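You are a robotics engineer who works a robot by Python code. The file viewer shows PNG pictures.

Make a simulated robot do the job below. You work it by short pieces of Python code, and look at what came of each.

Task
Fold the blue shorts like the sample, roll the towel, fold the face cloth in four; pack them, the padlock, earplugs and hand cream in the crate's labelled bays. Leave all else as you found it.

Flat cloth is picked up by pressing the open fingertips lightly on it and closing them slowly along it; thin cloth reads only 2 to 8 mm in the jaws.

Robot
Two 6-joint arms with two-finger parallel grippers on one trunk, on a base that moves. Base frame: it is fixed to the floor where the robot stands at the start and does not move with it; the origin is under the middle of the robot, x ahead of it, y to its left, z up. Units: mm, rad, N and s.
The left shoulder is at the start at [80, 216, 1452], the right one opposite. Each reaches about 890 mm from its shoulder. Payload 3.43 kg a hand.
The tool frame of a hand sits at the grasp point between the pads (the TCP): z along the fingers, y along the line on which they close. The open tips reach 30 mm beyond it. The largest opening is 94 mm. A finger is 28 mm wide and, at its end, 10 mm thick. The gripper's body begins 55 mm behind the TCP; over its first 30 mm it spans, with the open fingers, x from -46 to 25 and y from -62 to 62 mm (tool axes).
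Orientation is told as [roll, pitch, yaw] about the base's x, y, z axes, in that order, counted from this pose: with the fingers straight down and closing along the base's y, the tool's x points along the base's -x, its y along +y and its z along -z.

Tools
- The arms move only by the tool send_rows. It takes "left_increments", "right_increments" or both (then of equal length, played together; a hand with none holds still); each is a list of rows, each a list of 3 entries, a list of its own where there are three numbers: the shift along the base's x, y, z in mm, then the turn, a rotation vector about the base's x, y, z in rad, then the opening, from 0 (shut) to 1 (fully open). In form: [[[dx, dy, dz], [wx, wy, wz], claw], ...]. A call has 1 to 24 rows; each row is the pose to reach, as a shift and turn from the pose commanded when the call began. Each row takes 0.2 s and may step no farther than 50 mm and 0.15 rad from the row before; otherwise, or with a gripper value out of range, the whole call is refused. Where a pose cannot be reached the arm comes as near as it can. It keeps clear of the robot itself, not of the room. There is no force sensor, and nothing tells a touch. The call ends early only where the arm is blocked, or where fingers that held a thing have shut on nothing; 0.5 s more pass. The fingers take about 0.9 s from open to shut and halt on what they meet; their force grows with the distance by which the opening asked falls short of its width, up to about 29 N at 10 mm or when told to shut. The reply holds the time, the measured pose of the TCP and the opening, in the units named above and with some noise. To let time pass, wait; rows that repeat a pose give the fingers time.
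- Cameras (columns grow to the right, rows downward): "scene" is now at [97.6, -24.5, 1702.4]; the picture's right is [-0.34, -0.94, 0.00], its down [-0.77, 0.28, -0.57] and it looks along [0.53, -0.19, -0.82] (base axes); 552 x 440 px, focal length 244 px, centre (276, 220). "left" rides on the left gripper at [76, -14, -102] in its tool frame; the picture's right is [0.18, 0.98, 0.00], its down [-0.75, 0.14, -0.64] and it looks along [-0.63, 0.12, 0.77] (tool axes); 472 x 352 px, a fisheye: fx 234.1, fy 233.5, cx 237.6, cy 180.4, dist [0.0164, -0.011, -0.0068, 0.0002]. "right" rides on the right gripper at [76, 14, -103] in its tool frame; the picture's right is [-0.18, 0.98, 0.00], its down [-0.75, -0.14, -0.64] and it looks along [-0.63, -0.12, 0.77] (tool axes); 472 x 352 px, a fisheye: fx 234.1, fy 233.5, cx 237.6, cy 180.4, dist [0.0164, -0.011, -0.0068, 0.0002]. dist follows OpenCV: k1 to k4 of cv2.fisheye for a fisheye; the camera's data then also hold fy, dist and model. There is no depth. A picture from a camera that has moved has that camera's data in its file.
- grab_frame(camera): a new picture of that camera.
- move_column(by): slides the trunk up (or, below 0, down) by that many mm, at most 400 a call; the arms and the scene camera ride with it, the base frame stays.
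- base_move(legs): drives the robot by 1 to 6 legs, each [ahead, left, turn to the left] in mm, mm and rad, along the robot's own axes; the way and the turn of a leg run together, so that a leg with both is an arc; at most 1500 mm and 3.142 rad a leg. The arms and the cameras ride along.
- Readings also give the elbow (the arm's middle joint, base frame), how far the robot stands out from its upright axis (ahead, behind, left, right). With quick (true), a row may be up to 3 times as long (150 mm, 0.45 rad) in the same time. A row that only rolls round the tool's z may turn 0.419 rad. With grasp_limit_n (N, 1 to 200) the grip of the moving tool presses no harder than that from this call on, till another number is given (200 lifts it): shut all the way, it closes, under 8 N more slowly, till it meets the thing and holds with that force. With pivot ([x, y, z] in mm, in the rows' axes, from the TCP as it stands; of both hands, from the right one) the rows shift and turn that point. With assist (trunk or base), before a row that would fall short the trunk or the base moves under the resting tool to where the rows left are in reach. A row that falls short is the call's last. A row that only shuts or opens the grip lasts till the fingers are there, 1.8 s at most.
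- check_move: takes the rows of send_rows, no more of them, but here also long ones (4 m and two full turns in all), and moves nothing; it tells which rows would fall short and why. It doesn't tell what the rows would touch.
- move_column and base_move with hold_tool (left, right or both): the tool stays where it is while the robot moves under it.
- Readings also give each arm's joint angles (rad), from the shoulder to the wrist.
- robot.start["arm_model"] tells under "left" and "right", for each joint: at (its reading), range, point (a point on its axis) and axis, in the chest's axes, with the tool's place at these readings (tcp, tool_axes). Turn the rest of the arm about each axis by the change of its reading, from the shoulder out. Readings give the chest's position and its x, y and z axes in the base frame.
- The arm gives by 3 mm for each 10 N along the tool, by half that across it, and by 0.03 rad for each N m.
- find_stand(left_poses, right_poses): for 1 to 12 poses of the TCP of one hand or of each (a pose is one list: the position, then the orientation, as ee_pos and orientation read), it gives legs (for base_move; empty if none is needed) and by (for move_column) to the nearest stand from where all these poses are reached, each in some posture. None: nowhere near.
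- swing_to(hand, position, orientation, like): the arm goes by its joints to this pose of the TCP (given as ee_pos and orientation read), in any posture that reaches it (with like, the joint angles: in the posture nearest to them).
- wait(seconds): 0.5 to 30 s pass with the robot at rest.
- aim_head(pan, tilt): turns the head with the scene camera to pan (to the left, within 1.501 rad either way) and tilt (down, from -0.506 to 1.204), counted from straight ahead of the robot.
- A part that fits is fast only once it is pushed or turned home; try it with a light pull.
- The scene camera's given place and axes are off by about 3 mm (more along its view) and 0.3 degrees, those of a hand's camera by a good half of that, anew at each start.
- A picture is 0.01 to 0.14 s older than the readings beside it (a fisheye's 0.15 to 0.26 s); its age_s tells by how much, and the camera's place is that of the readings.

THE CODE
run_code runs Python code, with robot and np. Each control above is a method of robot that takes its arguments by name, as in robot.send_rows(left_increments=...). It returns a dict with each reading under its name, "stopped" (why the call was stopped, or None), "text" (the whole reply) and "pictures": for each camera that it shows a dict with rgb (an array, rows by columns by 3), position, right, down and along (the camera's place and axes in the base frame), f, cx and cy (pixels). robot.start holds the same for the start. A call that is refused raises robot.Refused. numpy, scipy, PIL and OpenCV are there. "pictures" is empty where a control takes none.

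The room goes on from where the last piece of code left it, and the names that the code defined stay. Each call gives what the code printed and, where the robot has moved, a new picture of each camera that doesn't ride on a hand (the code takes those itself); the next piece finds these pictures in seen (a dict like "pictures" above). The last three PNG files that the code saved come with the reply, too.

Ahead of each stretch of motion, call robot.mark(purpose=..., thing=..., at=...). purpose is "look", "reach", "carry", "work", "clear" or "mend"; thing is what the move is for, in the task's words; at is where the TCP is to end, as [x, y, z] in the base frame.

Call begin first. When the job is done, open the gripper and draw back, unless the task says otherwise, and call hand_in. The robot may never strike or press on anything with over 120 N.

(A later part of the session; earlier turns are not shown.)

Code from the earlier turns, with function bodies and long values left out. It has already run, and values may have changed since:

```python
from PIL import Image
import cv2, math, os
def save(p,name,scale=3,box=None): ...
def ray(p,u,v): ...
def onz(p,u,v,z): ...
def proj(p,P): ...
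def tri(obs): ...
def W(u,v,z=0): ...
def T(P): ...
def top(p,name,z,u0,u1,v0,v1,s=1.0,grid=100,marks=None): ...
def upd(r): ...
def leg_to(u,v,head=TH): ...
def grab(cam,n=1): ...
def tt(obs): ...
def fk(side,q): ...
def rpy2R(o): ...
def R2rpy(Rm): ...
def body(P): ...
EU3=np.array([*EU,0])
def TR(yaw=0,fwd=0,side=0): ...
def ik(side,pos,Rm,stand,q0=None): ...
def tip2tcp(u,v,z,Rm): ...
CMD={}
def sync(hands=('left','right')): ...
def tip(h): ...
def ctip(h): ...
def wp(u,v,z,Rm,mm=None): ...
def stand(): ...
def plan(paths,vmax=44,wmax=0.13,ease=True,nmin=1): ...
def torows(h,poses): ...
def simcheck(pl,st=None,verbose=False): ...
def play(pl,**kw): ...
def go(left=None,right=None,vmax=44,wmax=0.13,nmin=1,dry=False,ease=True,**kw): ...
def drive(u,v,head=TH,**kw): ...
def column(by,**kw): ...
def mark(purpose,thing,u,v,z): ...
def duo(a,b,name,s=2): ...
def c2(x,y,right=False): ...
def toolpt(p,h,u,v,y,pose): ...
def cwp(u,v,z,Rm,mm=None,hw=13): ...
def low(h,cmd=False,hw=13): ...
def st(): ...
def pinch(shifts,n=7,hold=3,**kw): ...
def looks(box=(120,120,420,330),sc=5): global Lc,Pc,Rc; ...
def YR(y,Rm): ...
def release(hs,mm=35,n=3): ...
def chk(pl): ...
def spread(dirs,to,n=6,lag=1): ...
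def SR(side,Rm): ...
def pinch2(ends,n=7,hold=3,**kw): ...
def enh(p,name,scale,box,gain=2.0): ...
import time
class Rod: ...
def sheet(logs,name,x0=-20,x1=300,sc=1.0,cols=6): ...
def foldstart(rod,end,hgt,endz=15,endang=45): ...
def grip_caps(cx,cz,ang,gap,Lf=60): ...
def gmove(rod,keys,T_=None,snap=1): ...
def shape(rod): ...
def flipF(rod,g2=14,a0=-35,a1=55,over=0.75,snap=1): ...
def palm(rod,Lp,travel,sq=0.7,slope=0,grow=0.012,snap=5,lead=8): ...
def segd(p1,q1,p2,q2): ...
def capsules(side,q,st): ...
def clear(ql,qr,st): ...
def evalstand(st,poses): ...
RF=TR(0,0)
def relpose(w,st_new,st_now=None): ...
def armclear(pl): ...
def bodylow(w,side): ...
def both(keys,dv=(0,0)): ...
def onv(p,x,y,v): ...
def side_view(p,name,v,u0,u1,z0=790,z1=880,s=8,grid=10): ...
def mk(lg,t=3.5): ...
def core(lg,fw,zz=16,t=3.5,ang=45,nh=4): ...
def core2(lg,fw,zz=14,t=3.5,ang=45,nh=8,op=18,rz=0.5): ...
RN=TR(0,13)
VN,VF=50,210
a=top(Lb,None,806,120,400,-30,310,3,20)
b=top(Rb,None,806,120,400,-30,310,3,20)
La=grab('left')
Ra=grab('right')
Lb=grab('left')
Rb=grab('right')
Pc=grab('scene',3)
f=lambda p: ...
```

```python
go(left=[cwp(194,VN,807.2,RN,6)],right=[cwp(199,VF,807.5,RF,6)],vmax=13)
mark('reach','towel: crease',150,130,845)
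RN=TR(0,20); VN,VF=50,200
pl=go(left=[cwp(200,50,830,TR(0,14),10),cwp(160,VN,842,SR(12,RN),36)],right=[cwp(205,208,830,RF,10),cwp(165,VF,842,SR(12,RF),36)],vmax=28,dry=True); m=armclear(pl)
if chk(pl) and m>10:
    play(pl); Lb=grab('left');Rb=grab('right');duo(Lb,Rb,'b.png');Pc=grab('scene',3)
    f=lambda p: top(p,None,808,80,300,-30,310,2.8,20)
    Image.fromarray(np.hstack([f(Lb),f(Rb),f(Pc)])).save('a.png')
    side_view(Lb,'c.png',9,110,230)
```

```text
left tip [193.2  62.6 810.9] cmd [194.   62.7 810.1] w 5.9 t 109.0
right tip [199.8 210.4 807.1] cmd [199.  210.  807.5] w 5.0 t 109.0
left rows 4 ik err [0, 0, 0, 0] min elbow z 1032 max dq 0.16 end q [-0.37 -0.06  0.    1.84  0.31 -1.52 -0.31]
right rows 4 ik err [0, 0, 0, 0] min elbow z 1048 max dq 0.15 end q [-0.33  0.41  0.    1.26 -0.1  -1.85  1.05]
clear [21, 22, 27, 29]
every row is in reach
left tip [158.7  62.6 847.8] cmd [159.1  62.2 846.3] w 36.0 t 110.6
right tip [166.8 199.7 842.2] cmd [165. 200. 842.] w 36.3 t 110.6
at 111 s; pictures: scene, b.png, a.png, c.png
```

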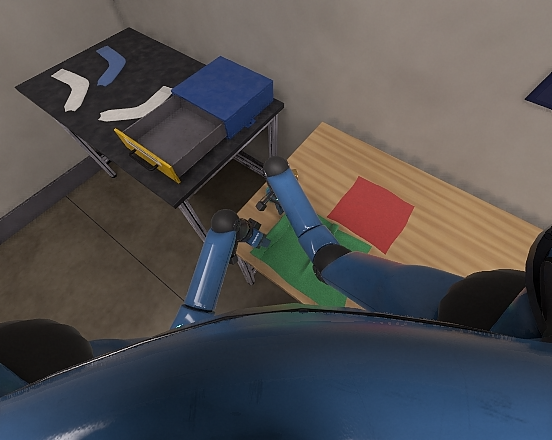

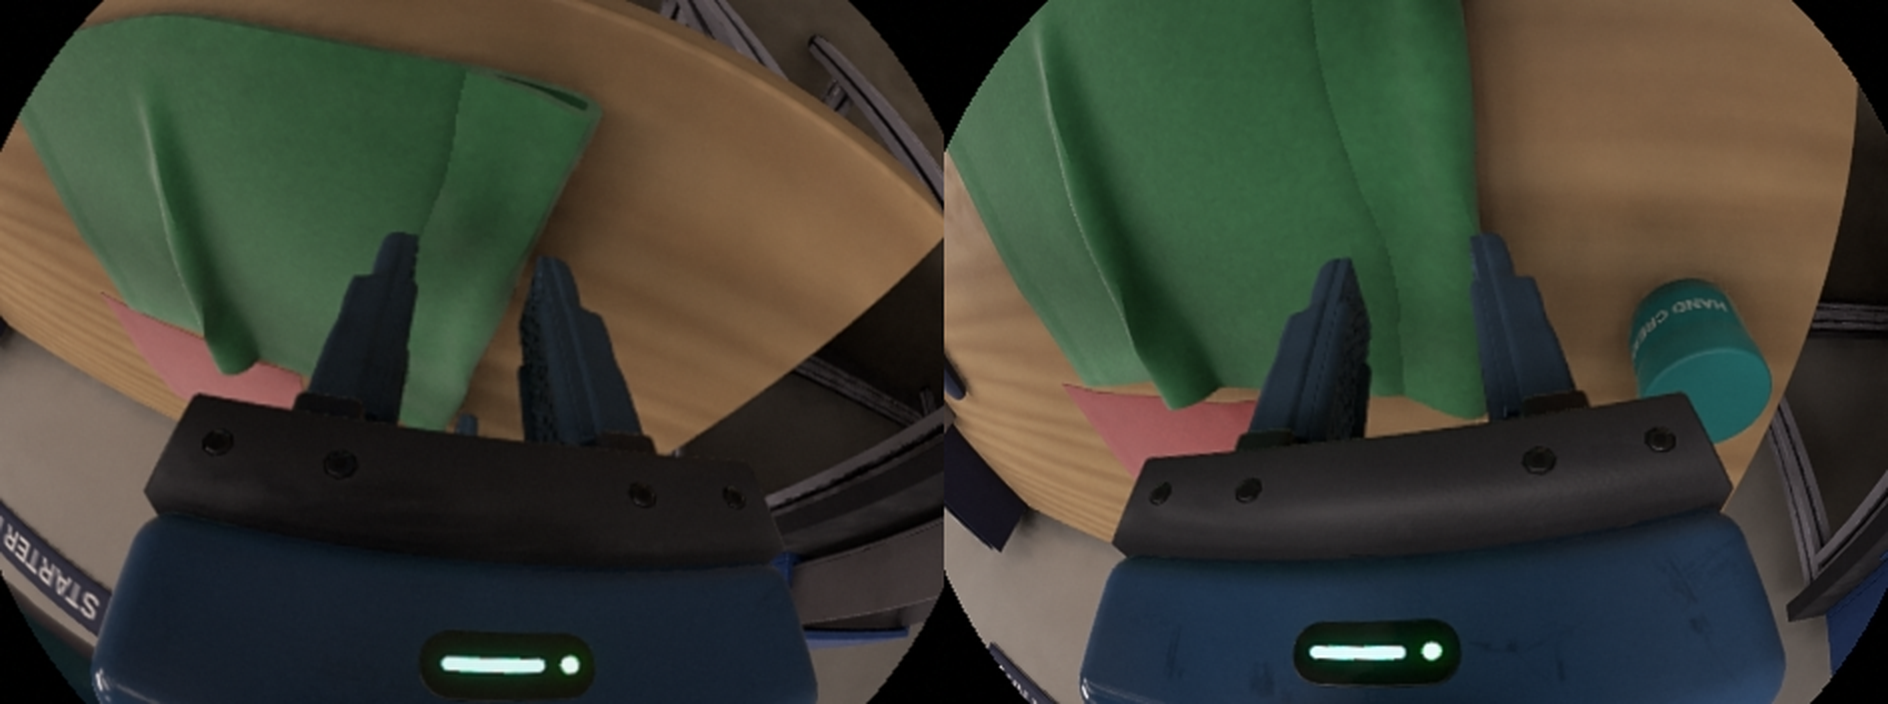

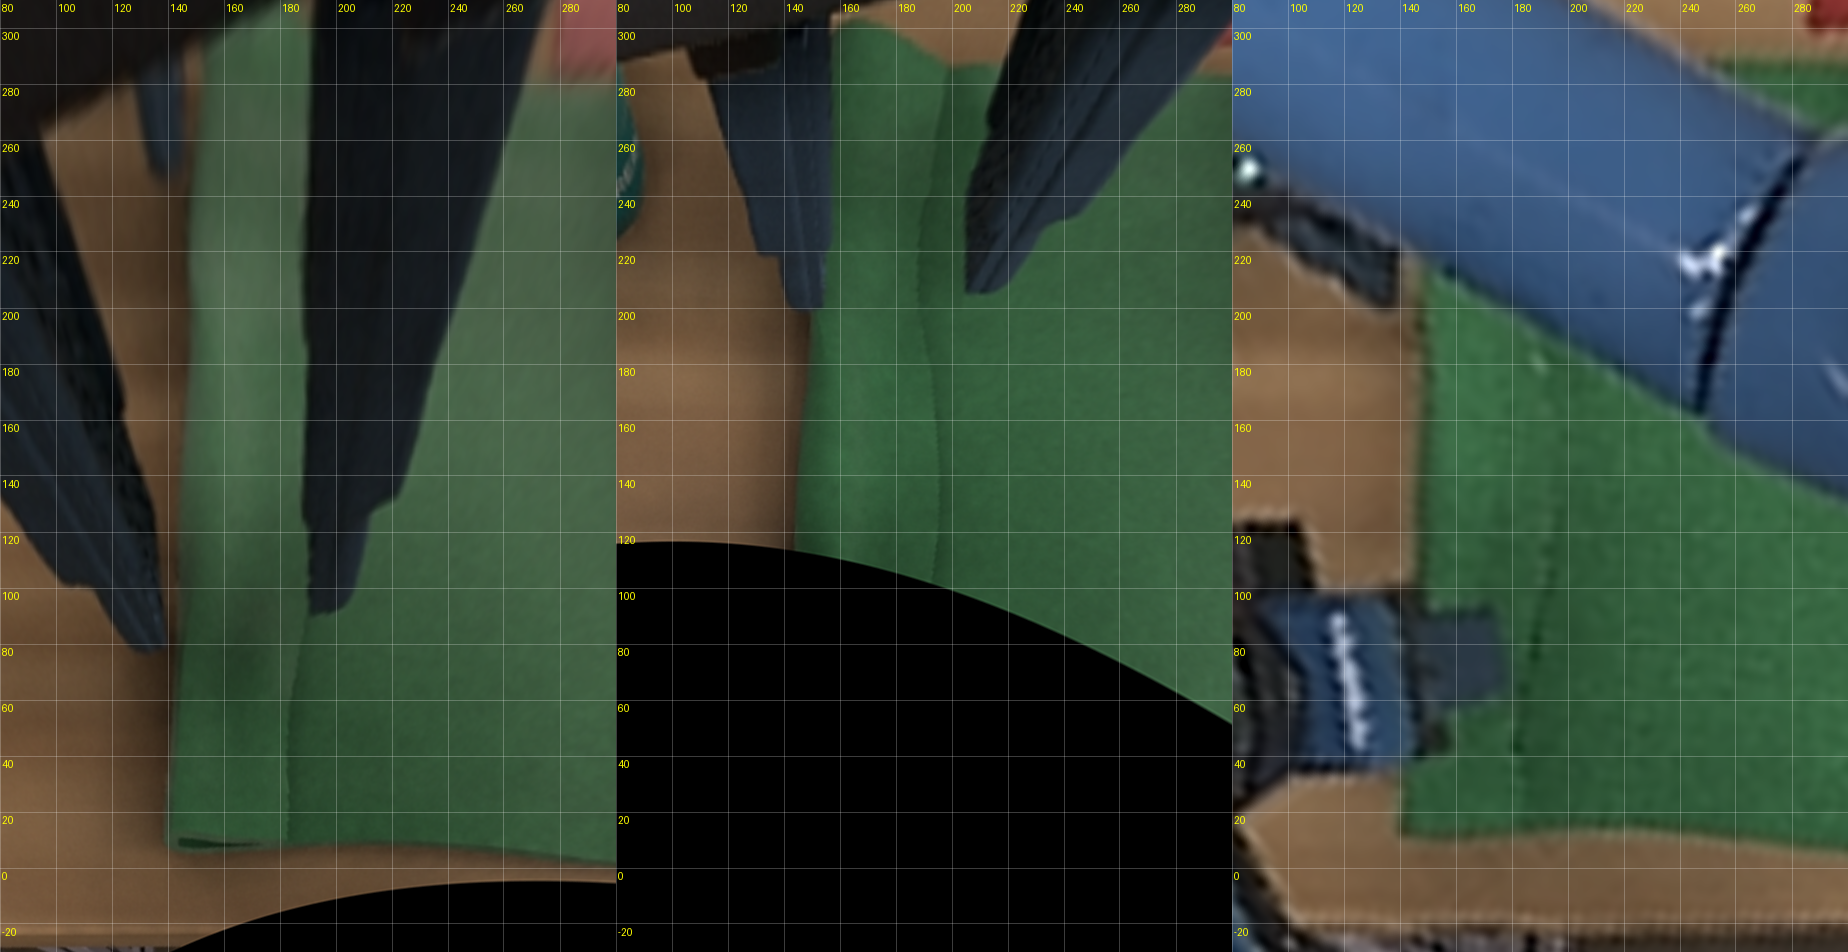

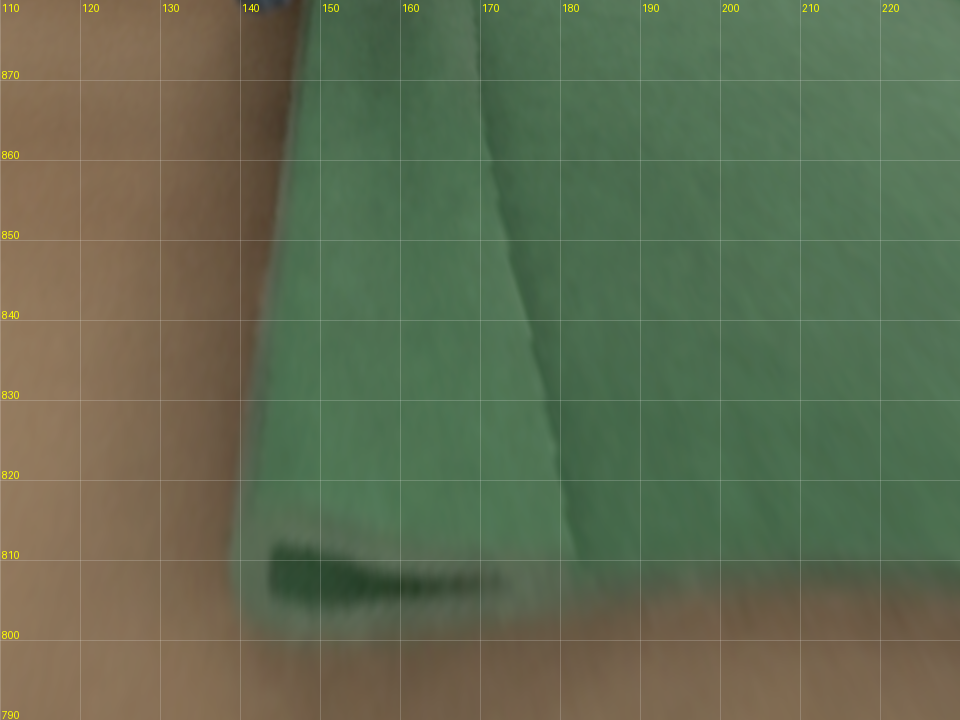

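```python
def flip2(rod,a0=-25,a1=40,bite=0.5,g2=None,over=0.8,snap=1,endz=None):
    b,f,h=shape(rod); w=f-b
    a=math.radians(-a0); y=np.array([math.cos(a),math.sin(a)])
    gap=(w*bite+4)/math.cos(a)
    rear=np.array([b-4,2.5]); c0=rear+y*gap/2
    front=rear+y*gap
    c1=front-y*g2/2+np.array([0,-2]); 
    R=f-c1[0]+g2/2
    ez=endz or h*0.55+10
    keys=[(c0[0],c0[1]+25,a0,gap),(c0[0],c0[1],a0,gap),(c1[0],c1[1],a0,g2),(f-R*0.2,R*0.8+6,0,g2),(f+R*0.5,R*0.7+8,25,g2),(f+R*over+h*0.3,ez,a1,g2),(f+R*over+h*0.3+3,ez+4,a1,g2+14),(f+R*over+h*0.3+36,ez+32,a1,g2+14)]
    gmove(rod,keys,snap=snap); rod.run(0.4)
t0=time.time(); logs=[]
for lg in (13,16):
    r_=Rod(lg=lg,t=4.5); foldstart(r_,88,36); r_.log=[]; print(shape(r_))
    flip2(r_,g2=9.5); print(shape(r_)); flip2(r_,g2=14); print(shape(r_)); flip2(r_,g2=19); print(shape(r_))
    logs.append(r_.log)
sheet(logs,'a.png',x0=20,x1=250,cols=8,sc=1.0); print(time.time()-t0)
```

```text
(np.float64(48.19385565416719), np.float64(98.62627482891766), np.float64(15.106483598306204))
(np.float64(53.630808262358926), np.float64(103.01494977657204), np.float64(14.748486236505798))
(np.float64(62.79339174279326), np.float64(114.51150024753824), np.float64(15.543314287441941))
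(np.float64(68.39058030385856), np.float64(121.601796050482), np.float64(15.844871571671629))
(np.float64(49.676088480504845), np.float64(97.81054660182845), np.float64(18.908890821477954))
(np.float64(77.95307272188595), np.float64(122.67792728798366), np.float64(27.93011815410907))
(np.float64(107.0277999717736), np.float64(160.9812820130507), np.float64(27.262888825103158))
(np.float64(113.43979823363966), np.float64(166.97515607875874), np.float64(27.402879207851203))
10.880767822265625
at 111 s; pictures: a.png
```

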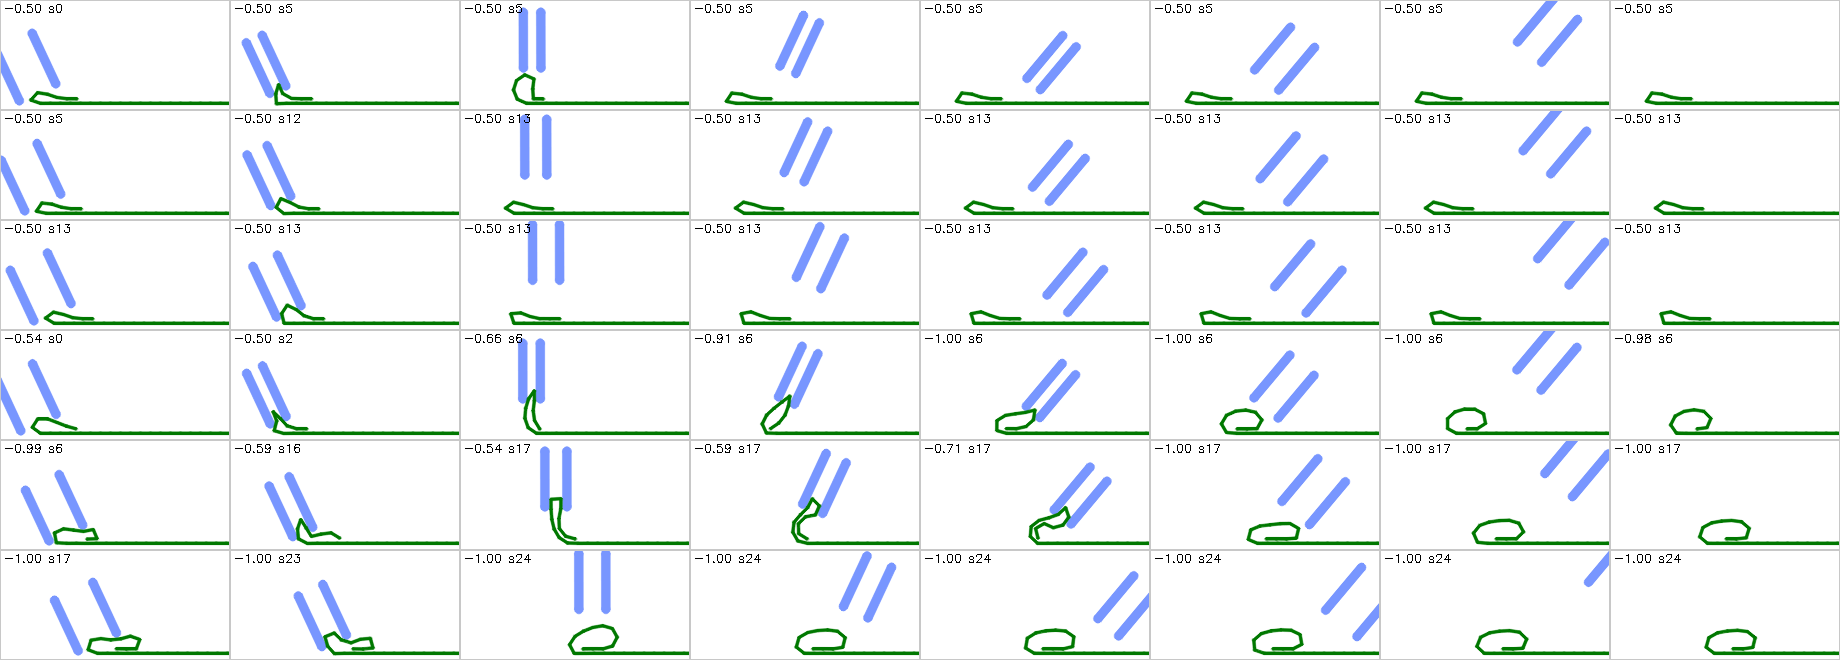

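```python
def fwp(uF,v,zF,side,Rb,gap,cmdgap=None):
    """pose from the front finger's inner tip edge"""
    a=math.radians(side)
    return cwp(uF-gap/2*math.cos(a),v,zF-gap/2*math.sin(a),SR(side,Rb),gap if cmdgap is None else cmdgap)
def seq(lst):
    """explicit rows: list of dict hand->waypoint"""
    return {h:[d[h] for d in lst] for h in lst[0]}
def grip_spine(uF,z0,z1,gap,side=20,side1=16,gend=9,n=5,adv=0,**kw):
    """uF: hand->place of the front finger; rear finger runs along the table, then lifts"""
    Rb={'left':RN,'right':RF}; V={'left':VN,'right':VF}; rows=[]
    for i in range(1,n+1):
        t=i/n; tl=np.clip((i-0.6)/(n-0.6),0,1); g=gap+(gend-gap)*tl
        rows.append({h:fwp(uF[h]+adv*tl,V[h],z0+(z1-z0)*min(1,tl*1.7),side+(side1-side)*tl,Rb[h],g,max(0,gap*(1-t))) for h in uF})
    rows+=[rows[-1]]*2
    return play(seq(rows),**kw)
uF={'left':166,'right':174}
pl=go(left=[fwp(uF['left']-3,VN,826,18,RN,32),fwp(uF['left'],VN,813.5,20,RN,32)],right=[fwp(uF['right']-3,VF,826,18,RF,32),fwp(uF['right'],VF,813.5,20,RF,32)],vmax=20,dry=True); m=armclear(pl)
if chk(pl) and m>10:
    play(pl); st(); La=grab('left');Ra=grab('right');duo(La,Ra,'a.png')
    grip_spine(uF,813.5,808.5,32)
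    st(); Lb=grab('left');Rb=grab('right');duo(Lb,Rb,'b.png')
```

```text
left rows 4 ik err [0, 0, 0, 0] min elbow z 1033 max dq 0.06 end q [-0.26 -0.02  0.    1.66  0.46 -1.48 -0.42]
right rows 4 ik err [0, 0, 0, 0] min elbow z 1085 max dq 0.13 end q [-0.37  0.55  0.    0.89 -0.16 -1.75  1.1 ]
clear [29, 29, 29, 29]
every row is in reach
left tip [148.5  62.3 813.9] cmd [149.4  62.2 812.2] w 32.0 t 111.8
right tip [159.2 199.9 809.6] cmd [159. 200. 808.] w 33.3 t 111.8
left low [150.1  50.1 809.6] cmd [151.  50. 808.] w 32.0 q [-0.255, -0.024, 0.0, 1.672, 0.466, -1.48, -0.421]
right low [159.2 199.9 809.6] cmd [159. 200. 808.] w 33.3 q [-0.367, 0.541, 0.0, 0.915, -0.152, -1.761, 1.105]
left tip [159.8  62.2 813.2] cmd [160.4  62.2 811.5] w 4.0 t 113.4
right tip [170.6 199.5 807.7] cmd [169.7 200.  807.3] w 7.9 t 113.4
left low [161.1  49.9 808.9] cmd [161.7  50.  807.3] w 4.0 q [-0.321, -0.052, 0.0, 1.716, 0.394, -1.447, -0.367]
right low [170.6 199.5 807.7] cmd [169.7 200.  807.3] w 7.9 q [-0.346, 0.45, 0.0, 1.072, -0.133, -1.77, 1.073]
at 113 s; pictures: scene, a.png, b.png
```

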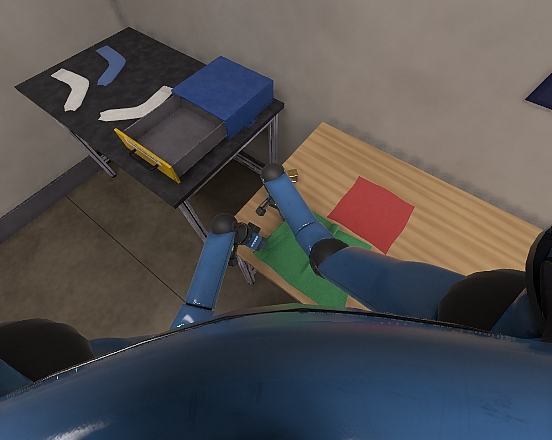

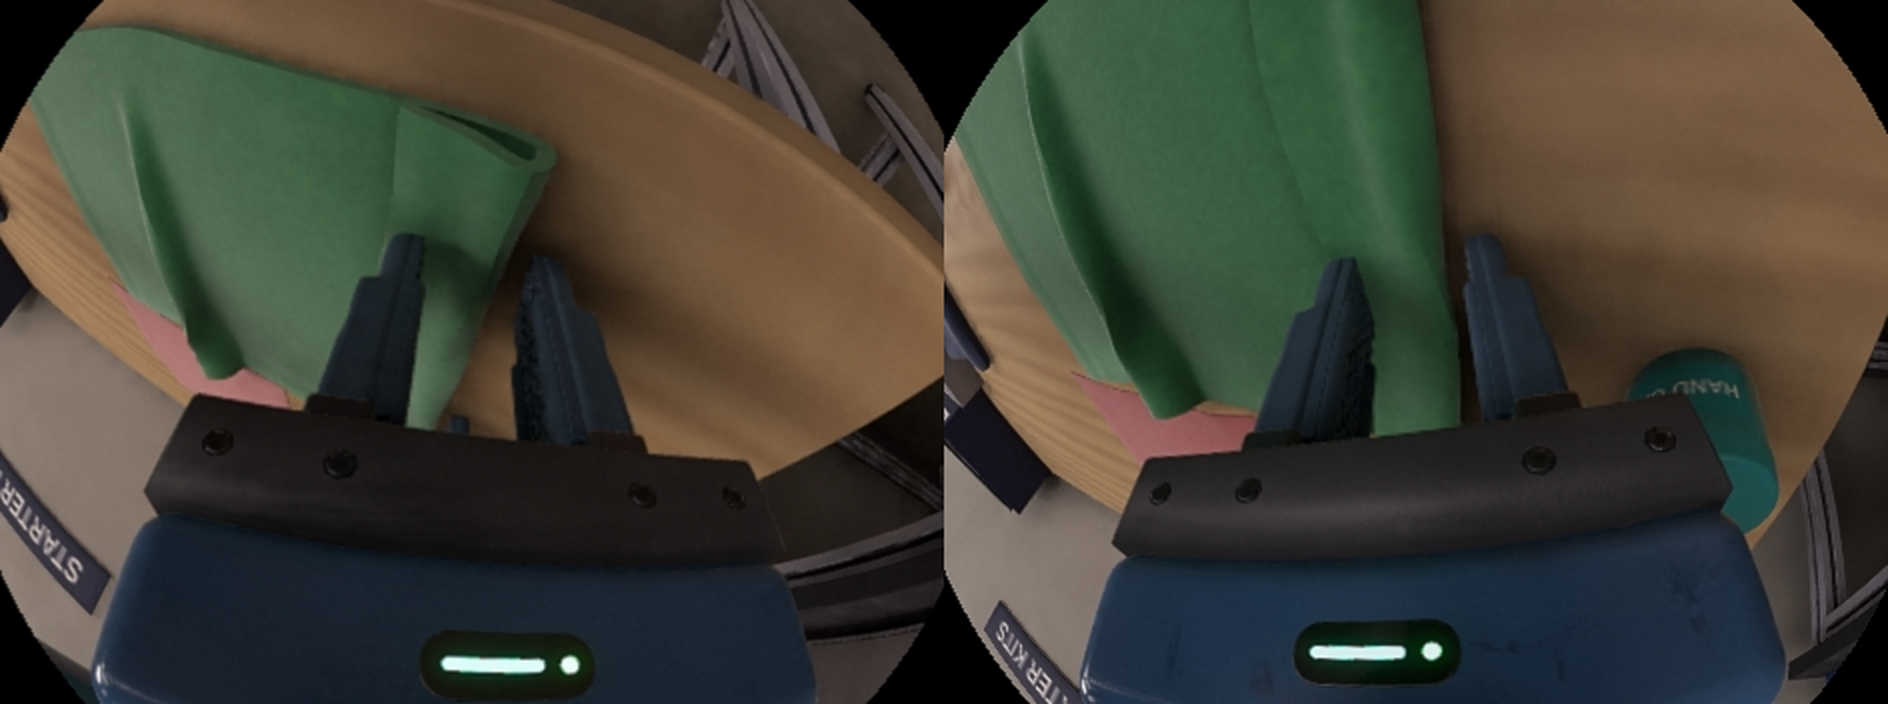

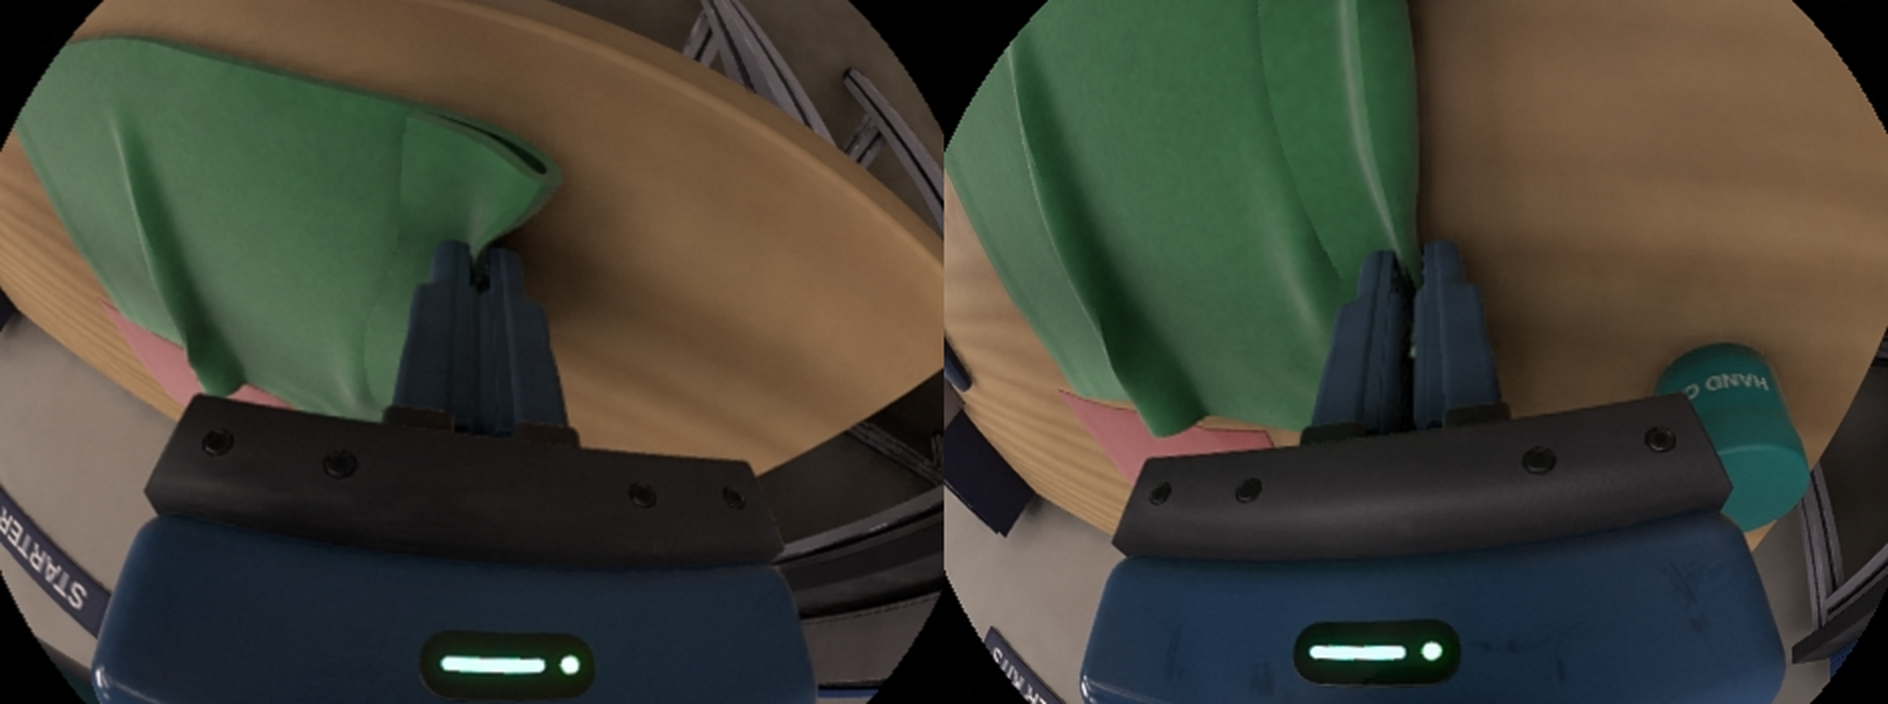

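```python
mark('work','towel: roll',222,130,845)
def two(kl,kr):
    return dict(left=[cwp(u,VN,z,SR(sd,RN),*o) for u,z,sd,*o in kl],right=[cwp(u,VF,z,SR(sd,RF),*o) for u,z,sd,*o in kr])
k=two([(172,830,5),(196,838,-14),(219,822,-31)],[(181,830,3),(204,838,-19),(227,822,-40)])
pl=go(**k,vmax=20,dry=True); m=armclear(pl)
def roll_looks(v=9,u0=130):
    global Lb,Rb,Pc
    Lb=grab('left',2);Rb=grab('right',2);duo(Lb,Rb,'b.png');Pc=grab('scene',3)
    f=lambda p: top(p,None,812,u0-20,u0+200,-30,320,2.8,20)
    Image.fromarray(np.hstack([f(Lb),f(Rb),f(Pc)])).save('a.png')
    side_view(Lb,'c.png',v,u0,u0+150)
if chk(pl) and m>10:
    play(pl); roll_looks()
```

```text
left rows 9 ik err [0, 0, 0, 0, 0, 0, 0, 0, 0] min elbow z 1032 max dq 0.14 end q [-1.05 -0.08  0.    1.72 -0.61 -1.44  0.24]
right rows 9 ik err [0, 0, 0, 0, 0, 0, 0, 0, 0] min elbow z 1032 max dq 0.19 end q [ 0.11 -0.17  0.    1.76  0.59 -1.2   0.53]
clear [29, 29, 28, 28, 28, 28, 28, 29, 29]
every row is in reach
left tip [220.1  62.5 827.2] cmd [221.3  62.2 825.8] w 3.6 t 115.6
right tip [227.9 200.1 821.7] cmd [227. 200. 822.] w 4.3 t 115.6
at 116 s; pictures: scene, b.png, a.png, c.png
```

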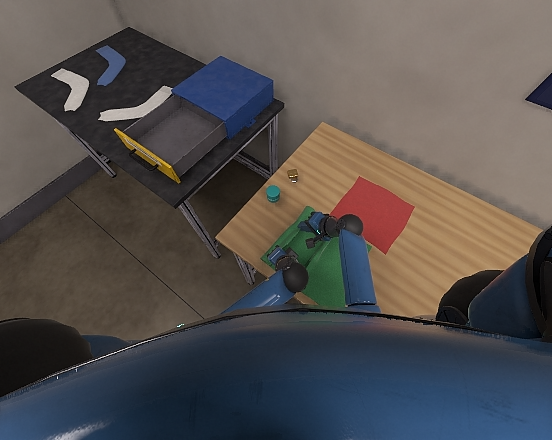

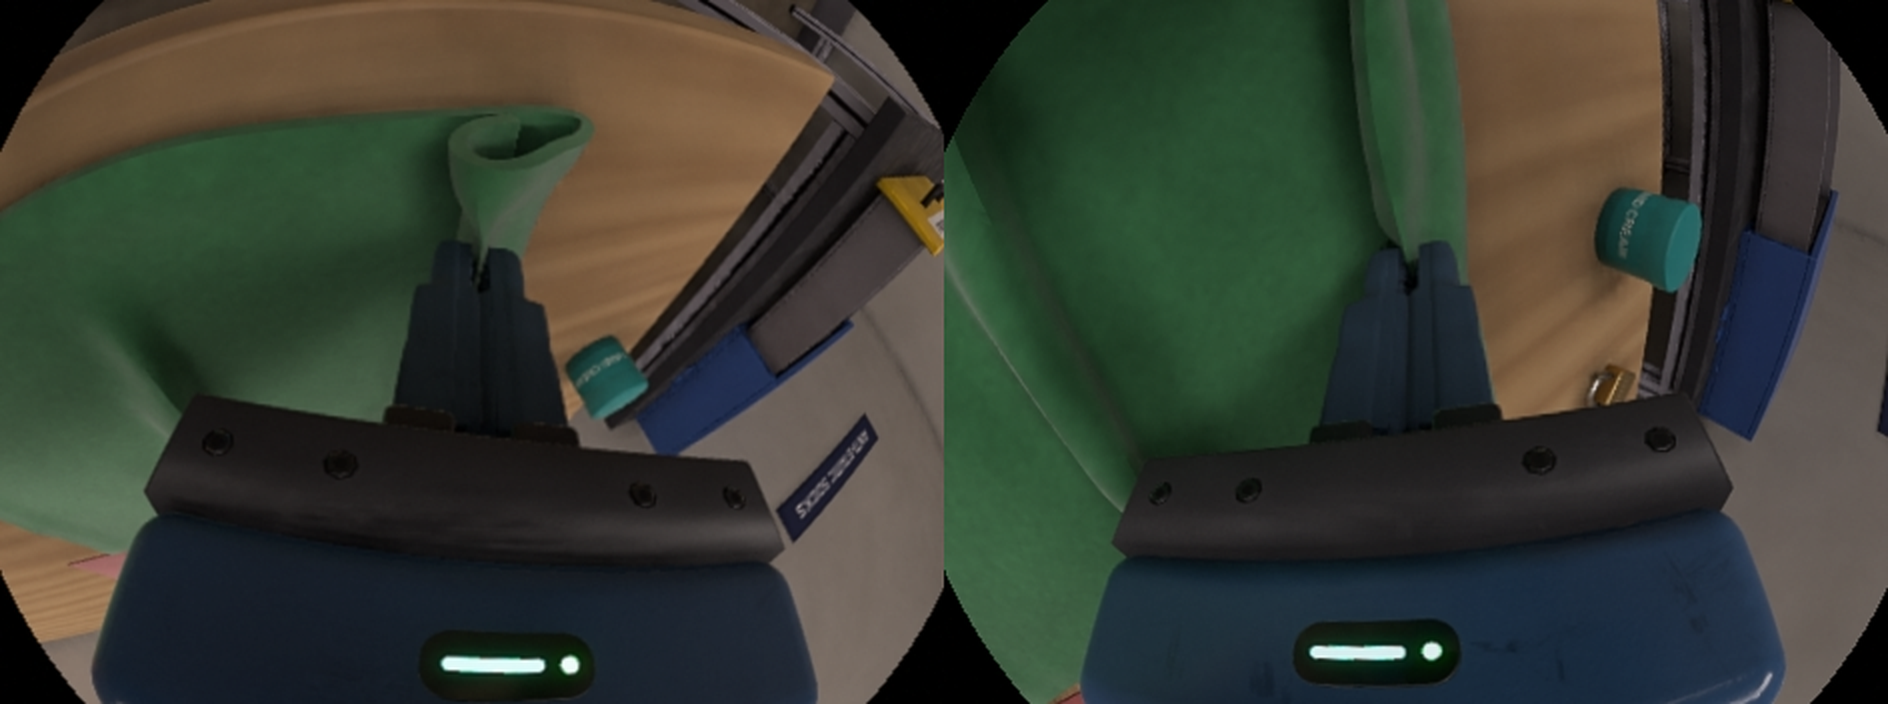

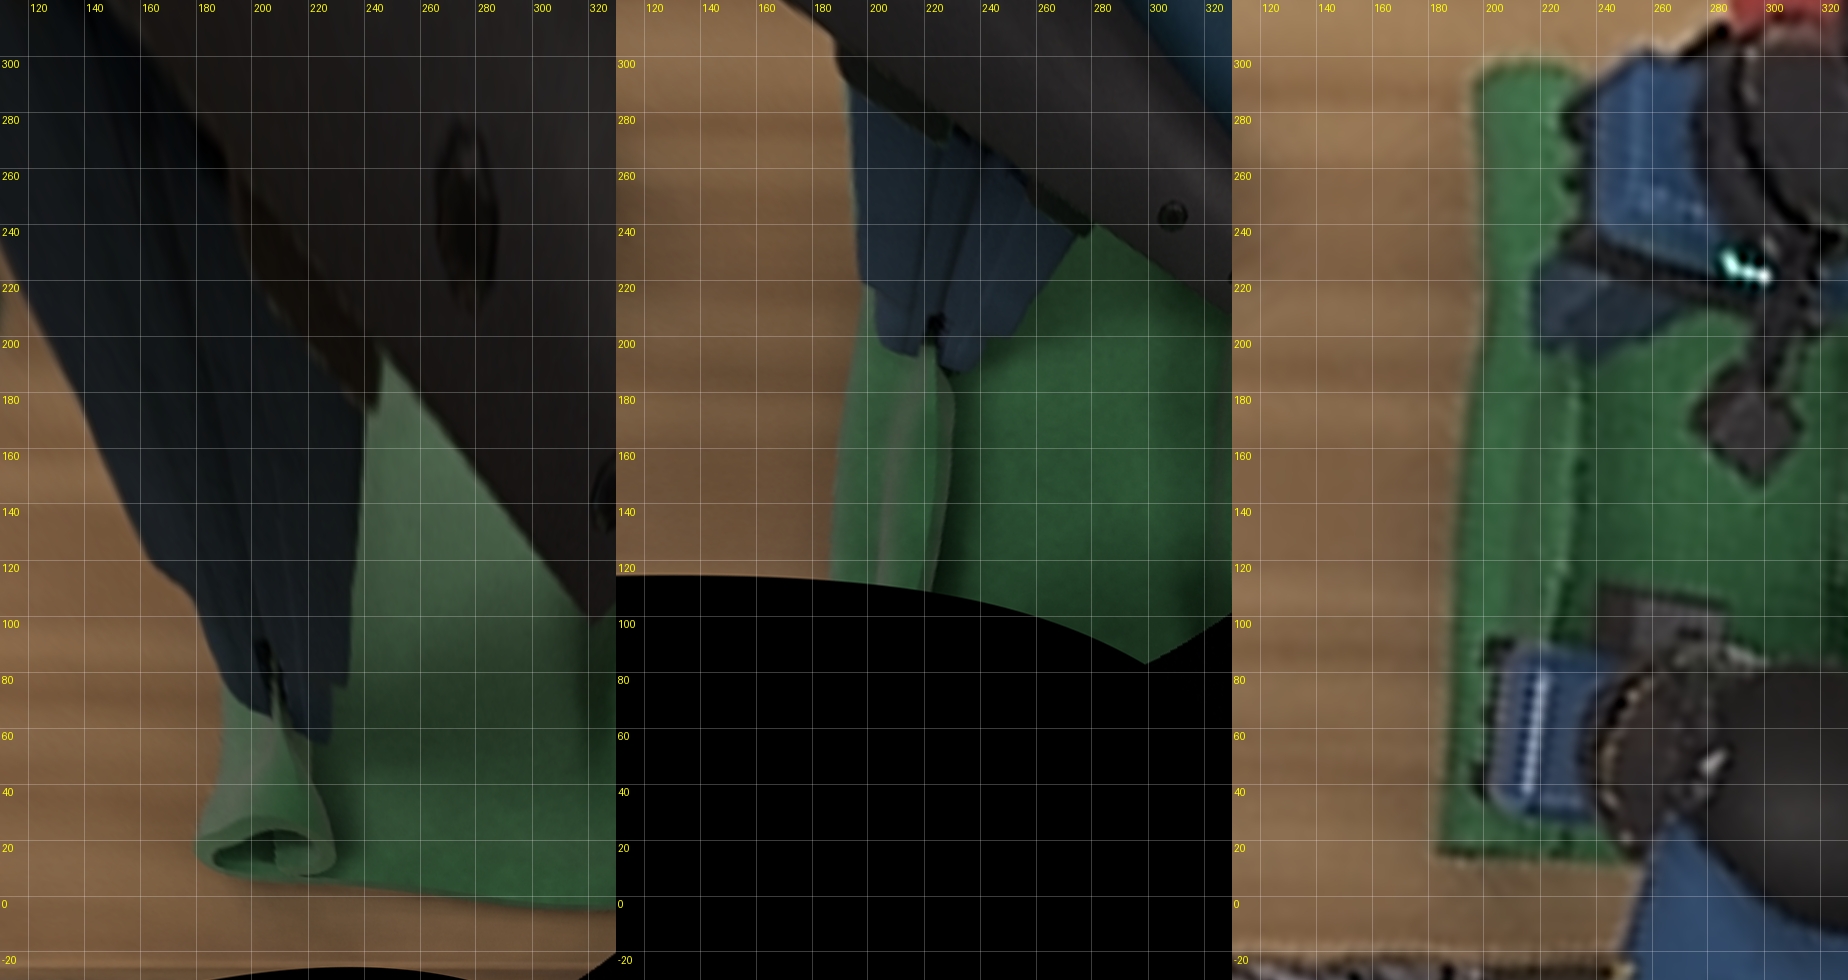

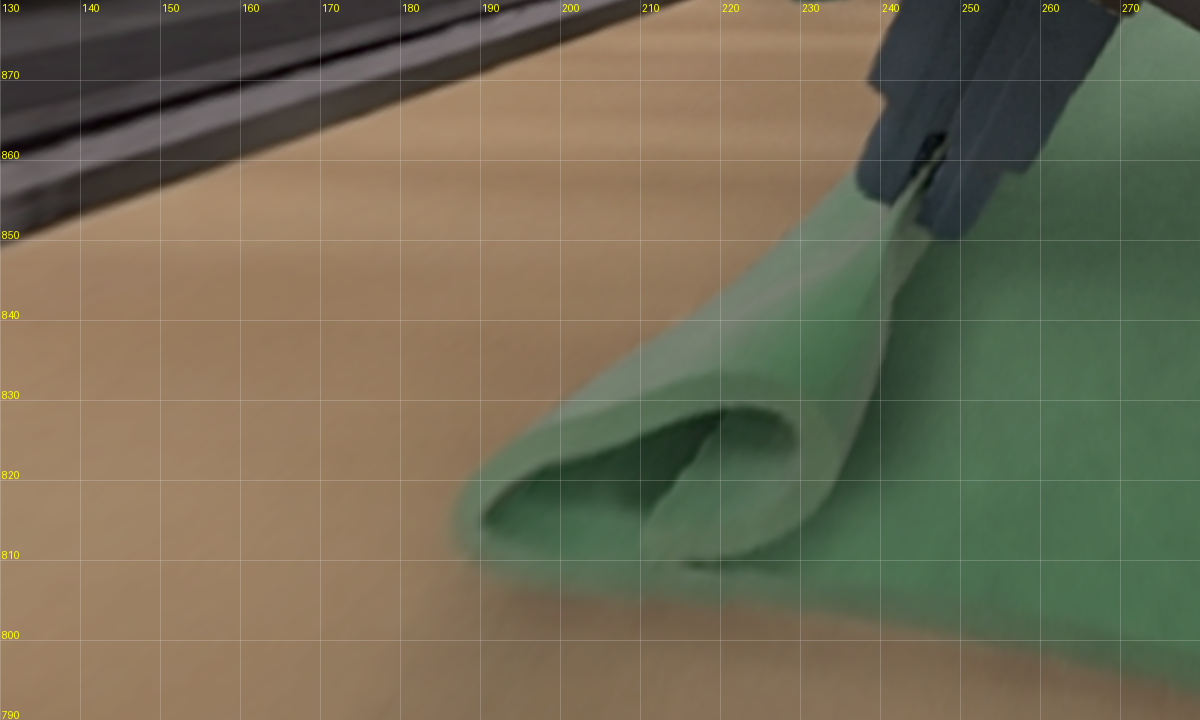

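```python
Rb=grab('right',5); enh(Rb,'a.png',7,(170,0,290,150),1.7); enh(grab('scene',6),'b.png',14,(250,195,345,280),1.3)
```

```text
at 116 s; pictures: a.png, b.png
```

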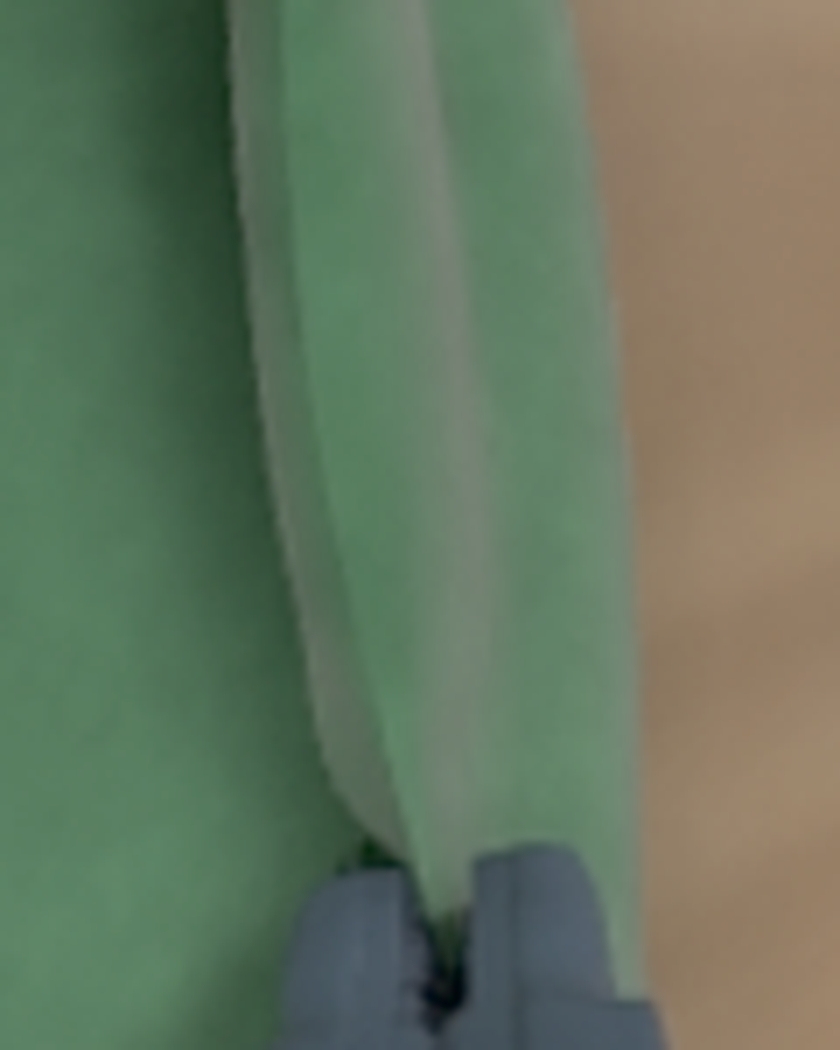

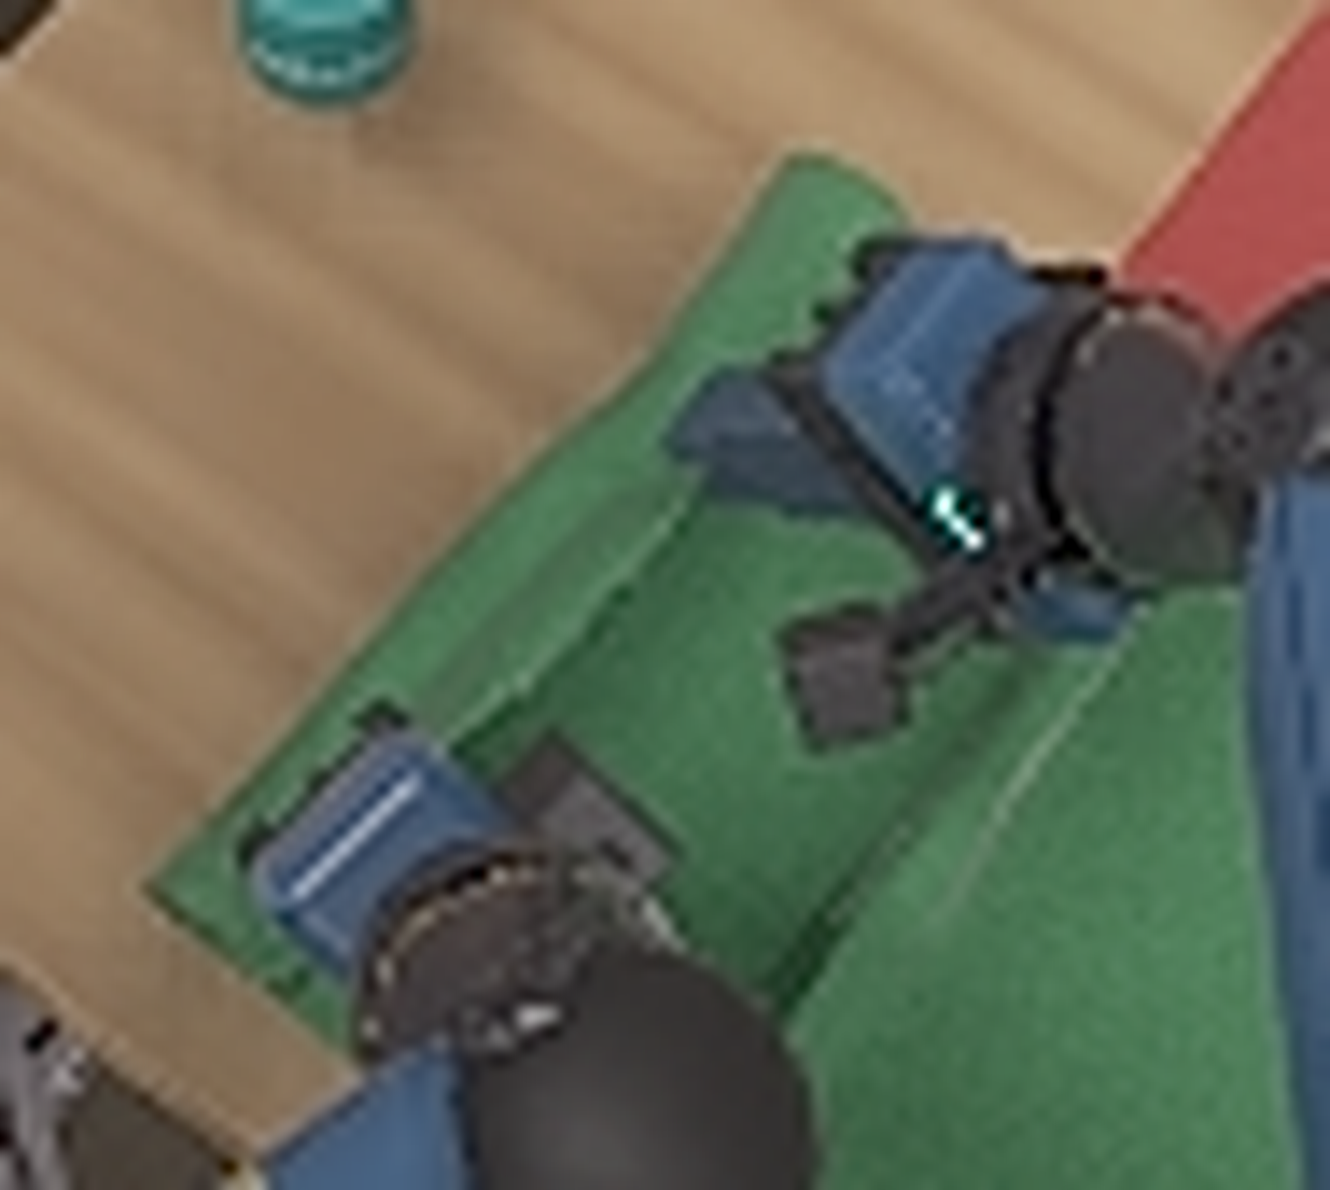

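```python
def letgo(op=15,fw=4):
    rows=[]
    for t in (0.5,1,1):
        d={}
        for h in('left','right'):
            p,Rm,o=CMD[h]; d[h]=(p+EU3*fw*t,Rm,op/94)
        rows.append(d)
    return seq(rows)
def chain(pl1,fn):
    """plan fn() from the end of pl1 and join both into one motion"""
    keep=dict(CMD)
    for h,ps in pl1.items(): CMD[h]=ps[-1]
    pl2=fn(); CMD.update(keep)
    return {h:pl1[h]+pl2[h] for h in pl1}
k=two([(232,842,-24,20),(228,862,-5,36),(195,858,12,42)],[(246,842,-32,20),(240,862,-8,36),(205,858,12,42)])
pl=chain(letgo(),lambda:plan(k,vmax=26)); simcheck(pl); m=armclear(pl)
if chk(pl) and m>10:
    play(pl); roll_looks()
```

```text
left rows 11 ik err [0, 0, 0, 0, 0, 0, 0, 0, 0, 0, 0] min elbow z 1032 max dq 0.14 end q [-0.47 -0.09  0.    1.92  0.28 -1.54 -0.2 ]
right rows 11 ik err [0, 0, 0, 0, 0, 0, 0, 0, 0, 0, 0] min elbow z 1032 max dq 0.15 end q [-0.29  0.3   0.    1.47 -0.11 -1.95  1.  ]
clear [29, 29, 29, 29, 29, 29, 28, 28, 28, 29, 29]
left hand would fall short: row 2, 3 (row 2: the arm would meet the robot's body; short by 3.0 mm and 0.0 rad; another posture of the arm reaches the last pose; with assist the robot looks for a place from which the rows are in reach)
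at 116 s; pictures: scene
```

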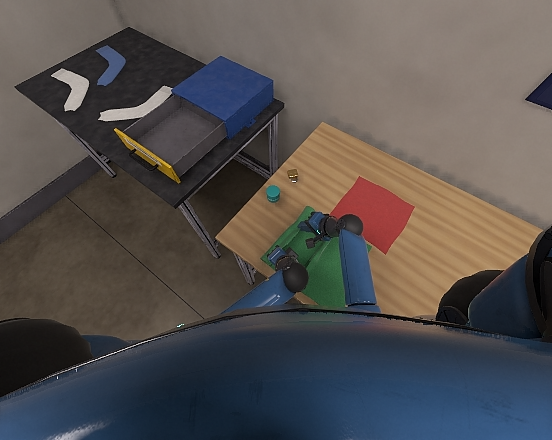

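```python
pl=chain(letgo(16,0),lambda:plan(k,vmax=26)); m=armclear(pl)
if chk(pl) and m>10:
    play(pl); roll_looks()
```

```text
clear [29, 29, 29, 29, 29, 29, 28, 28, 28, 29, 29]
every row is in reach
left tip [192.6  62.1 863.8] cmd [194.1  62.2 862.3] w 42.6 t 119.1
right tip [205.6 199.9 857.7] cmd [205. 200. 858.] w 41.2 t 119.1
at 119 s; pictures: scene, b.png, a.png, c.png
```

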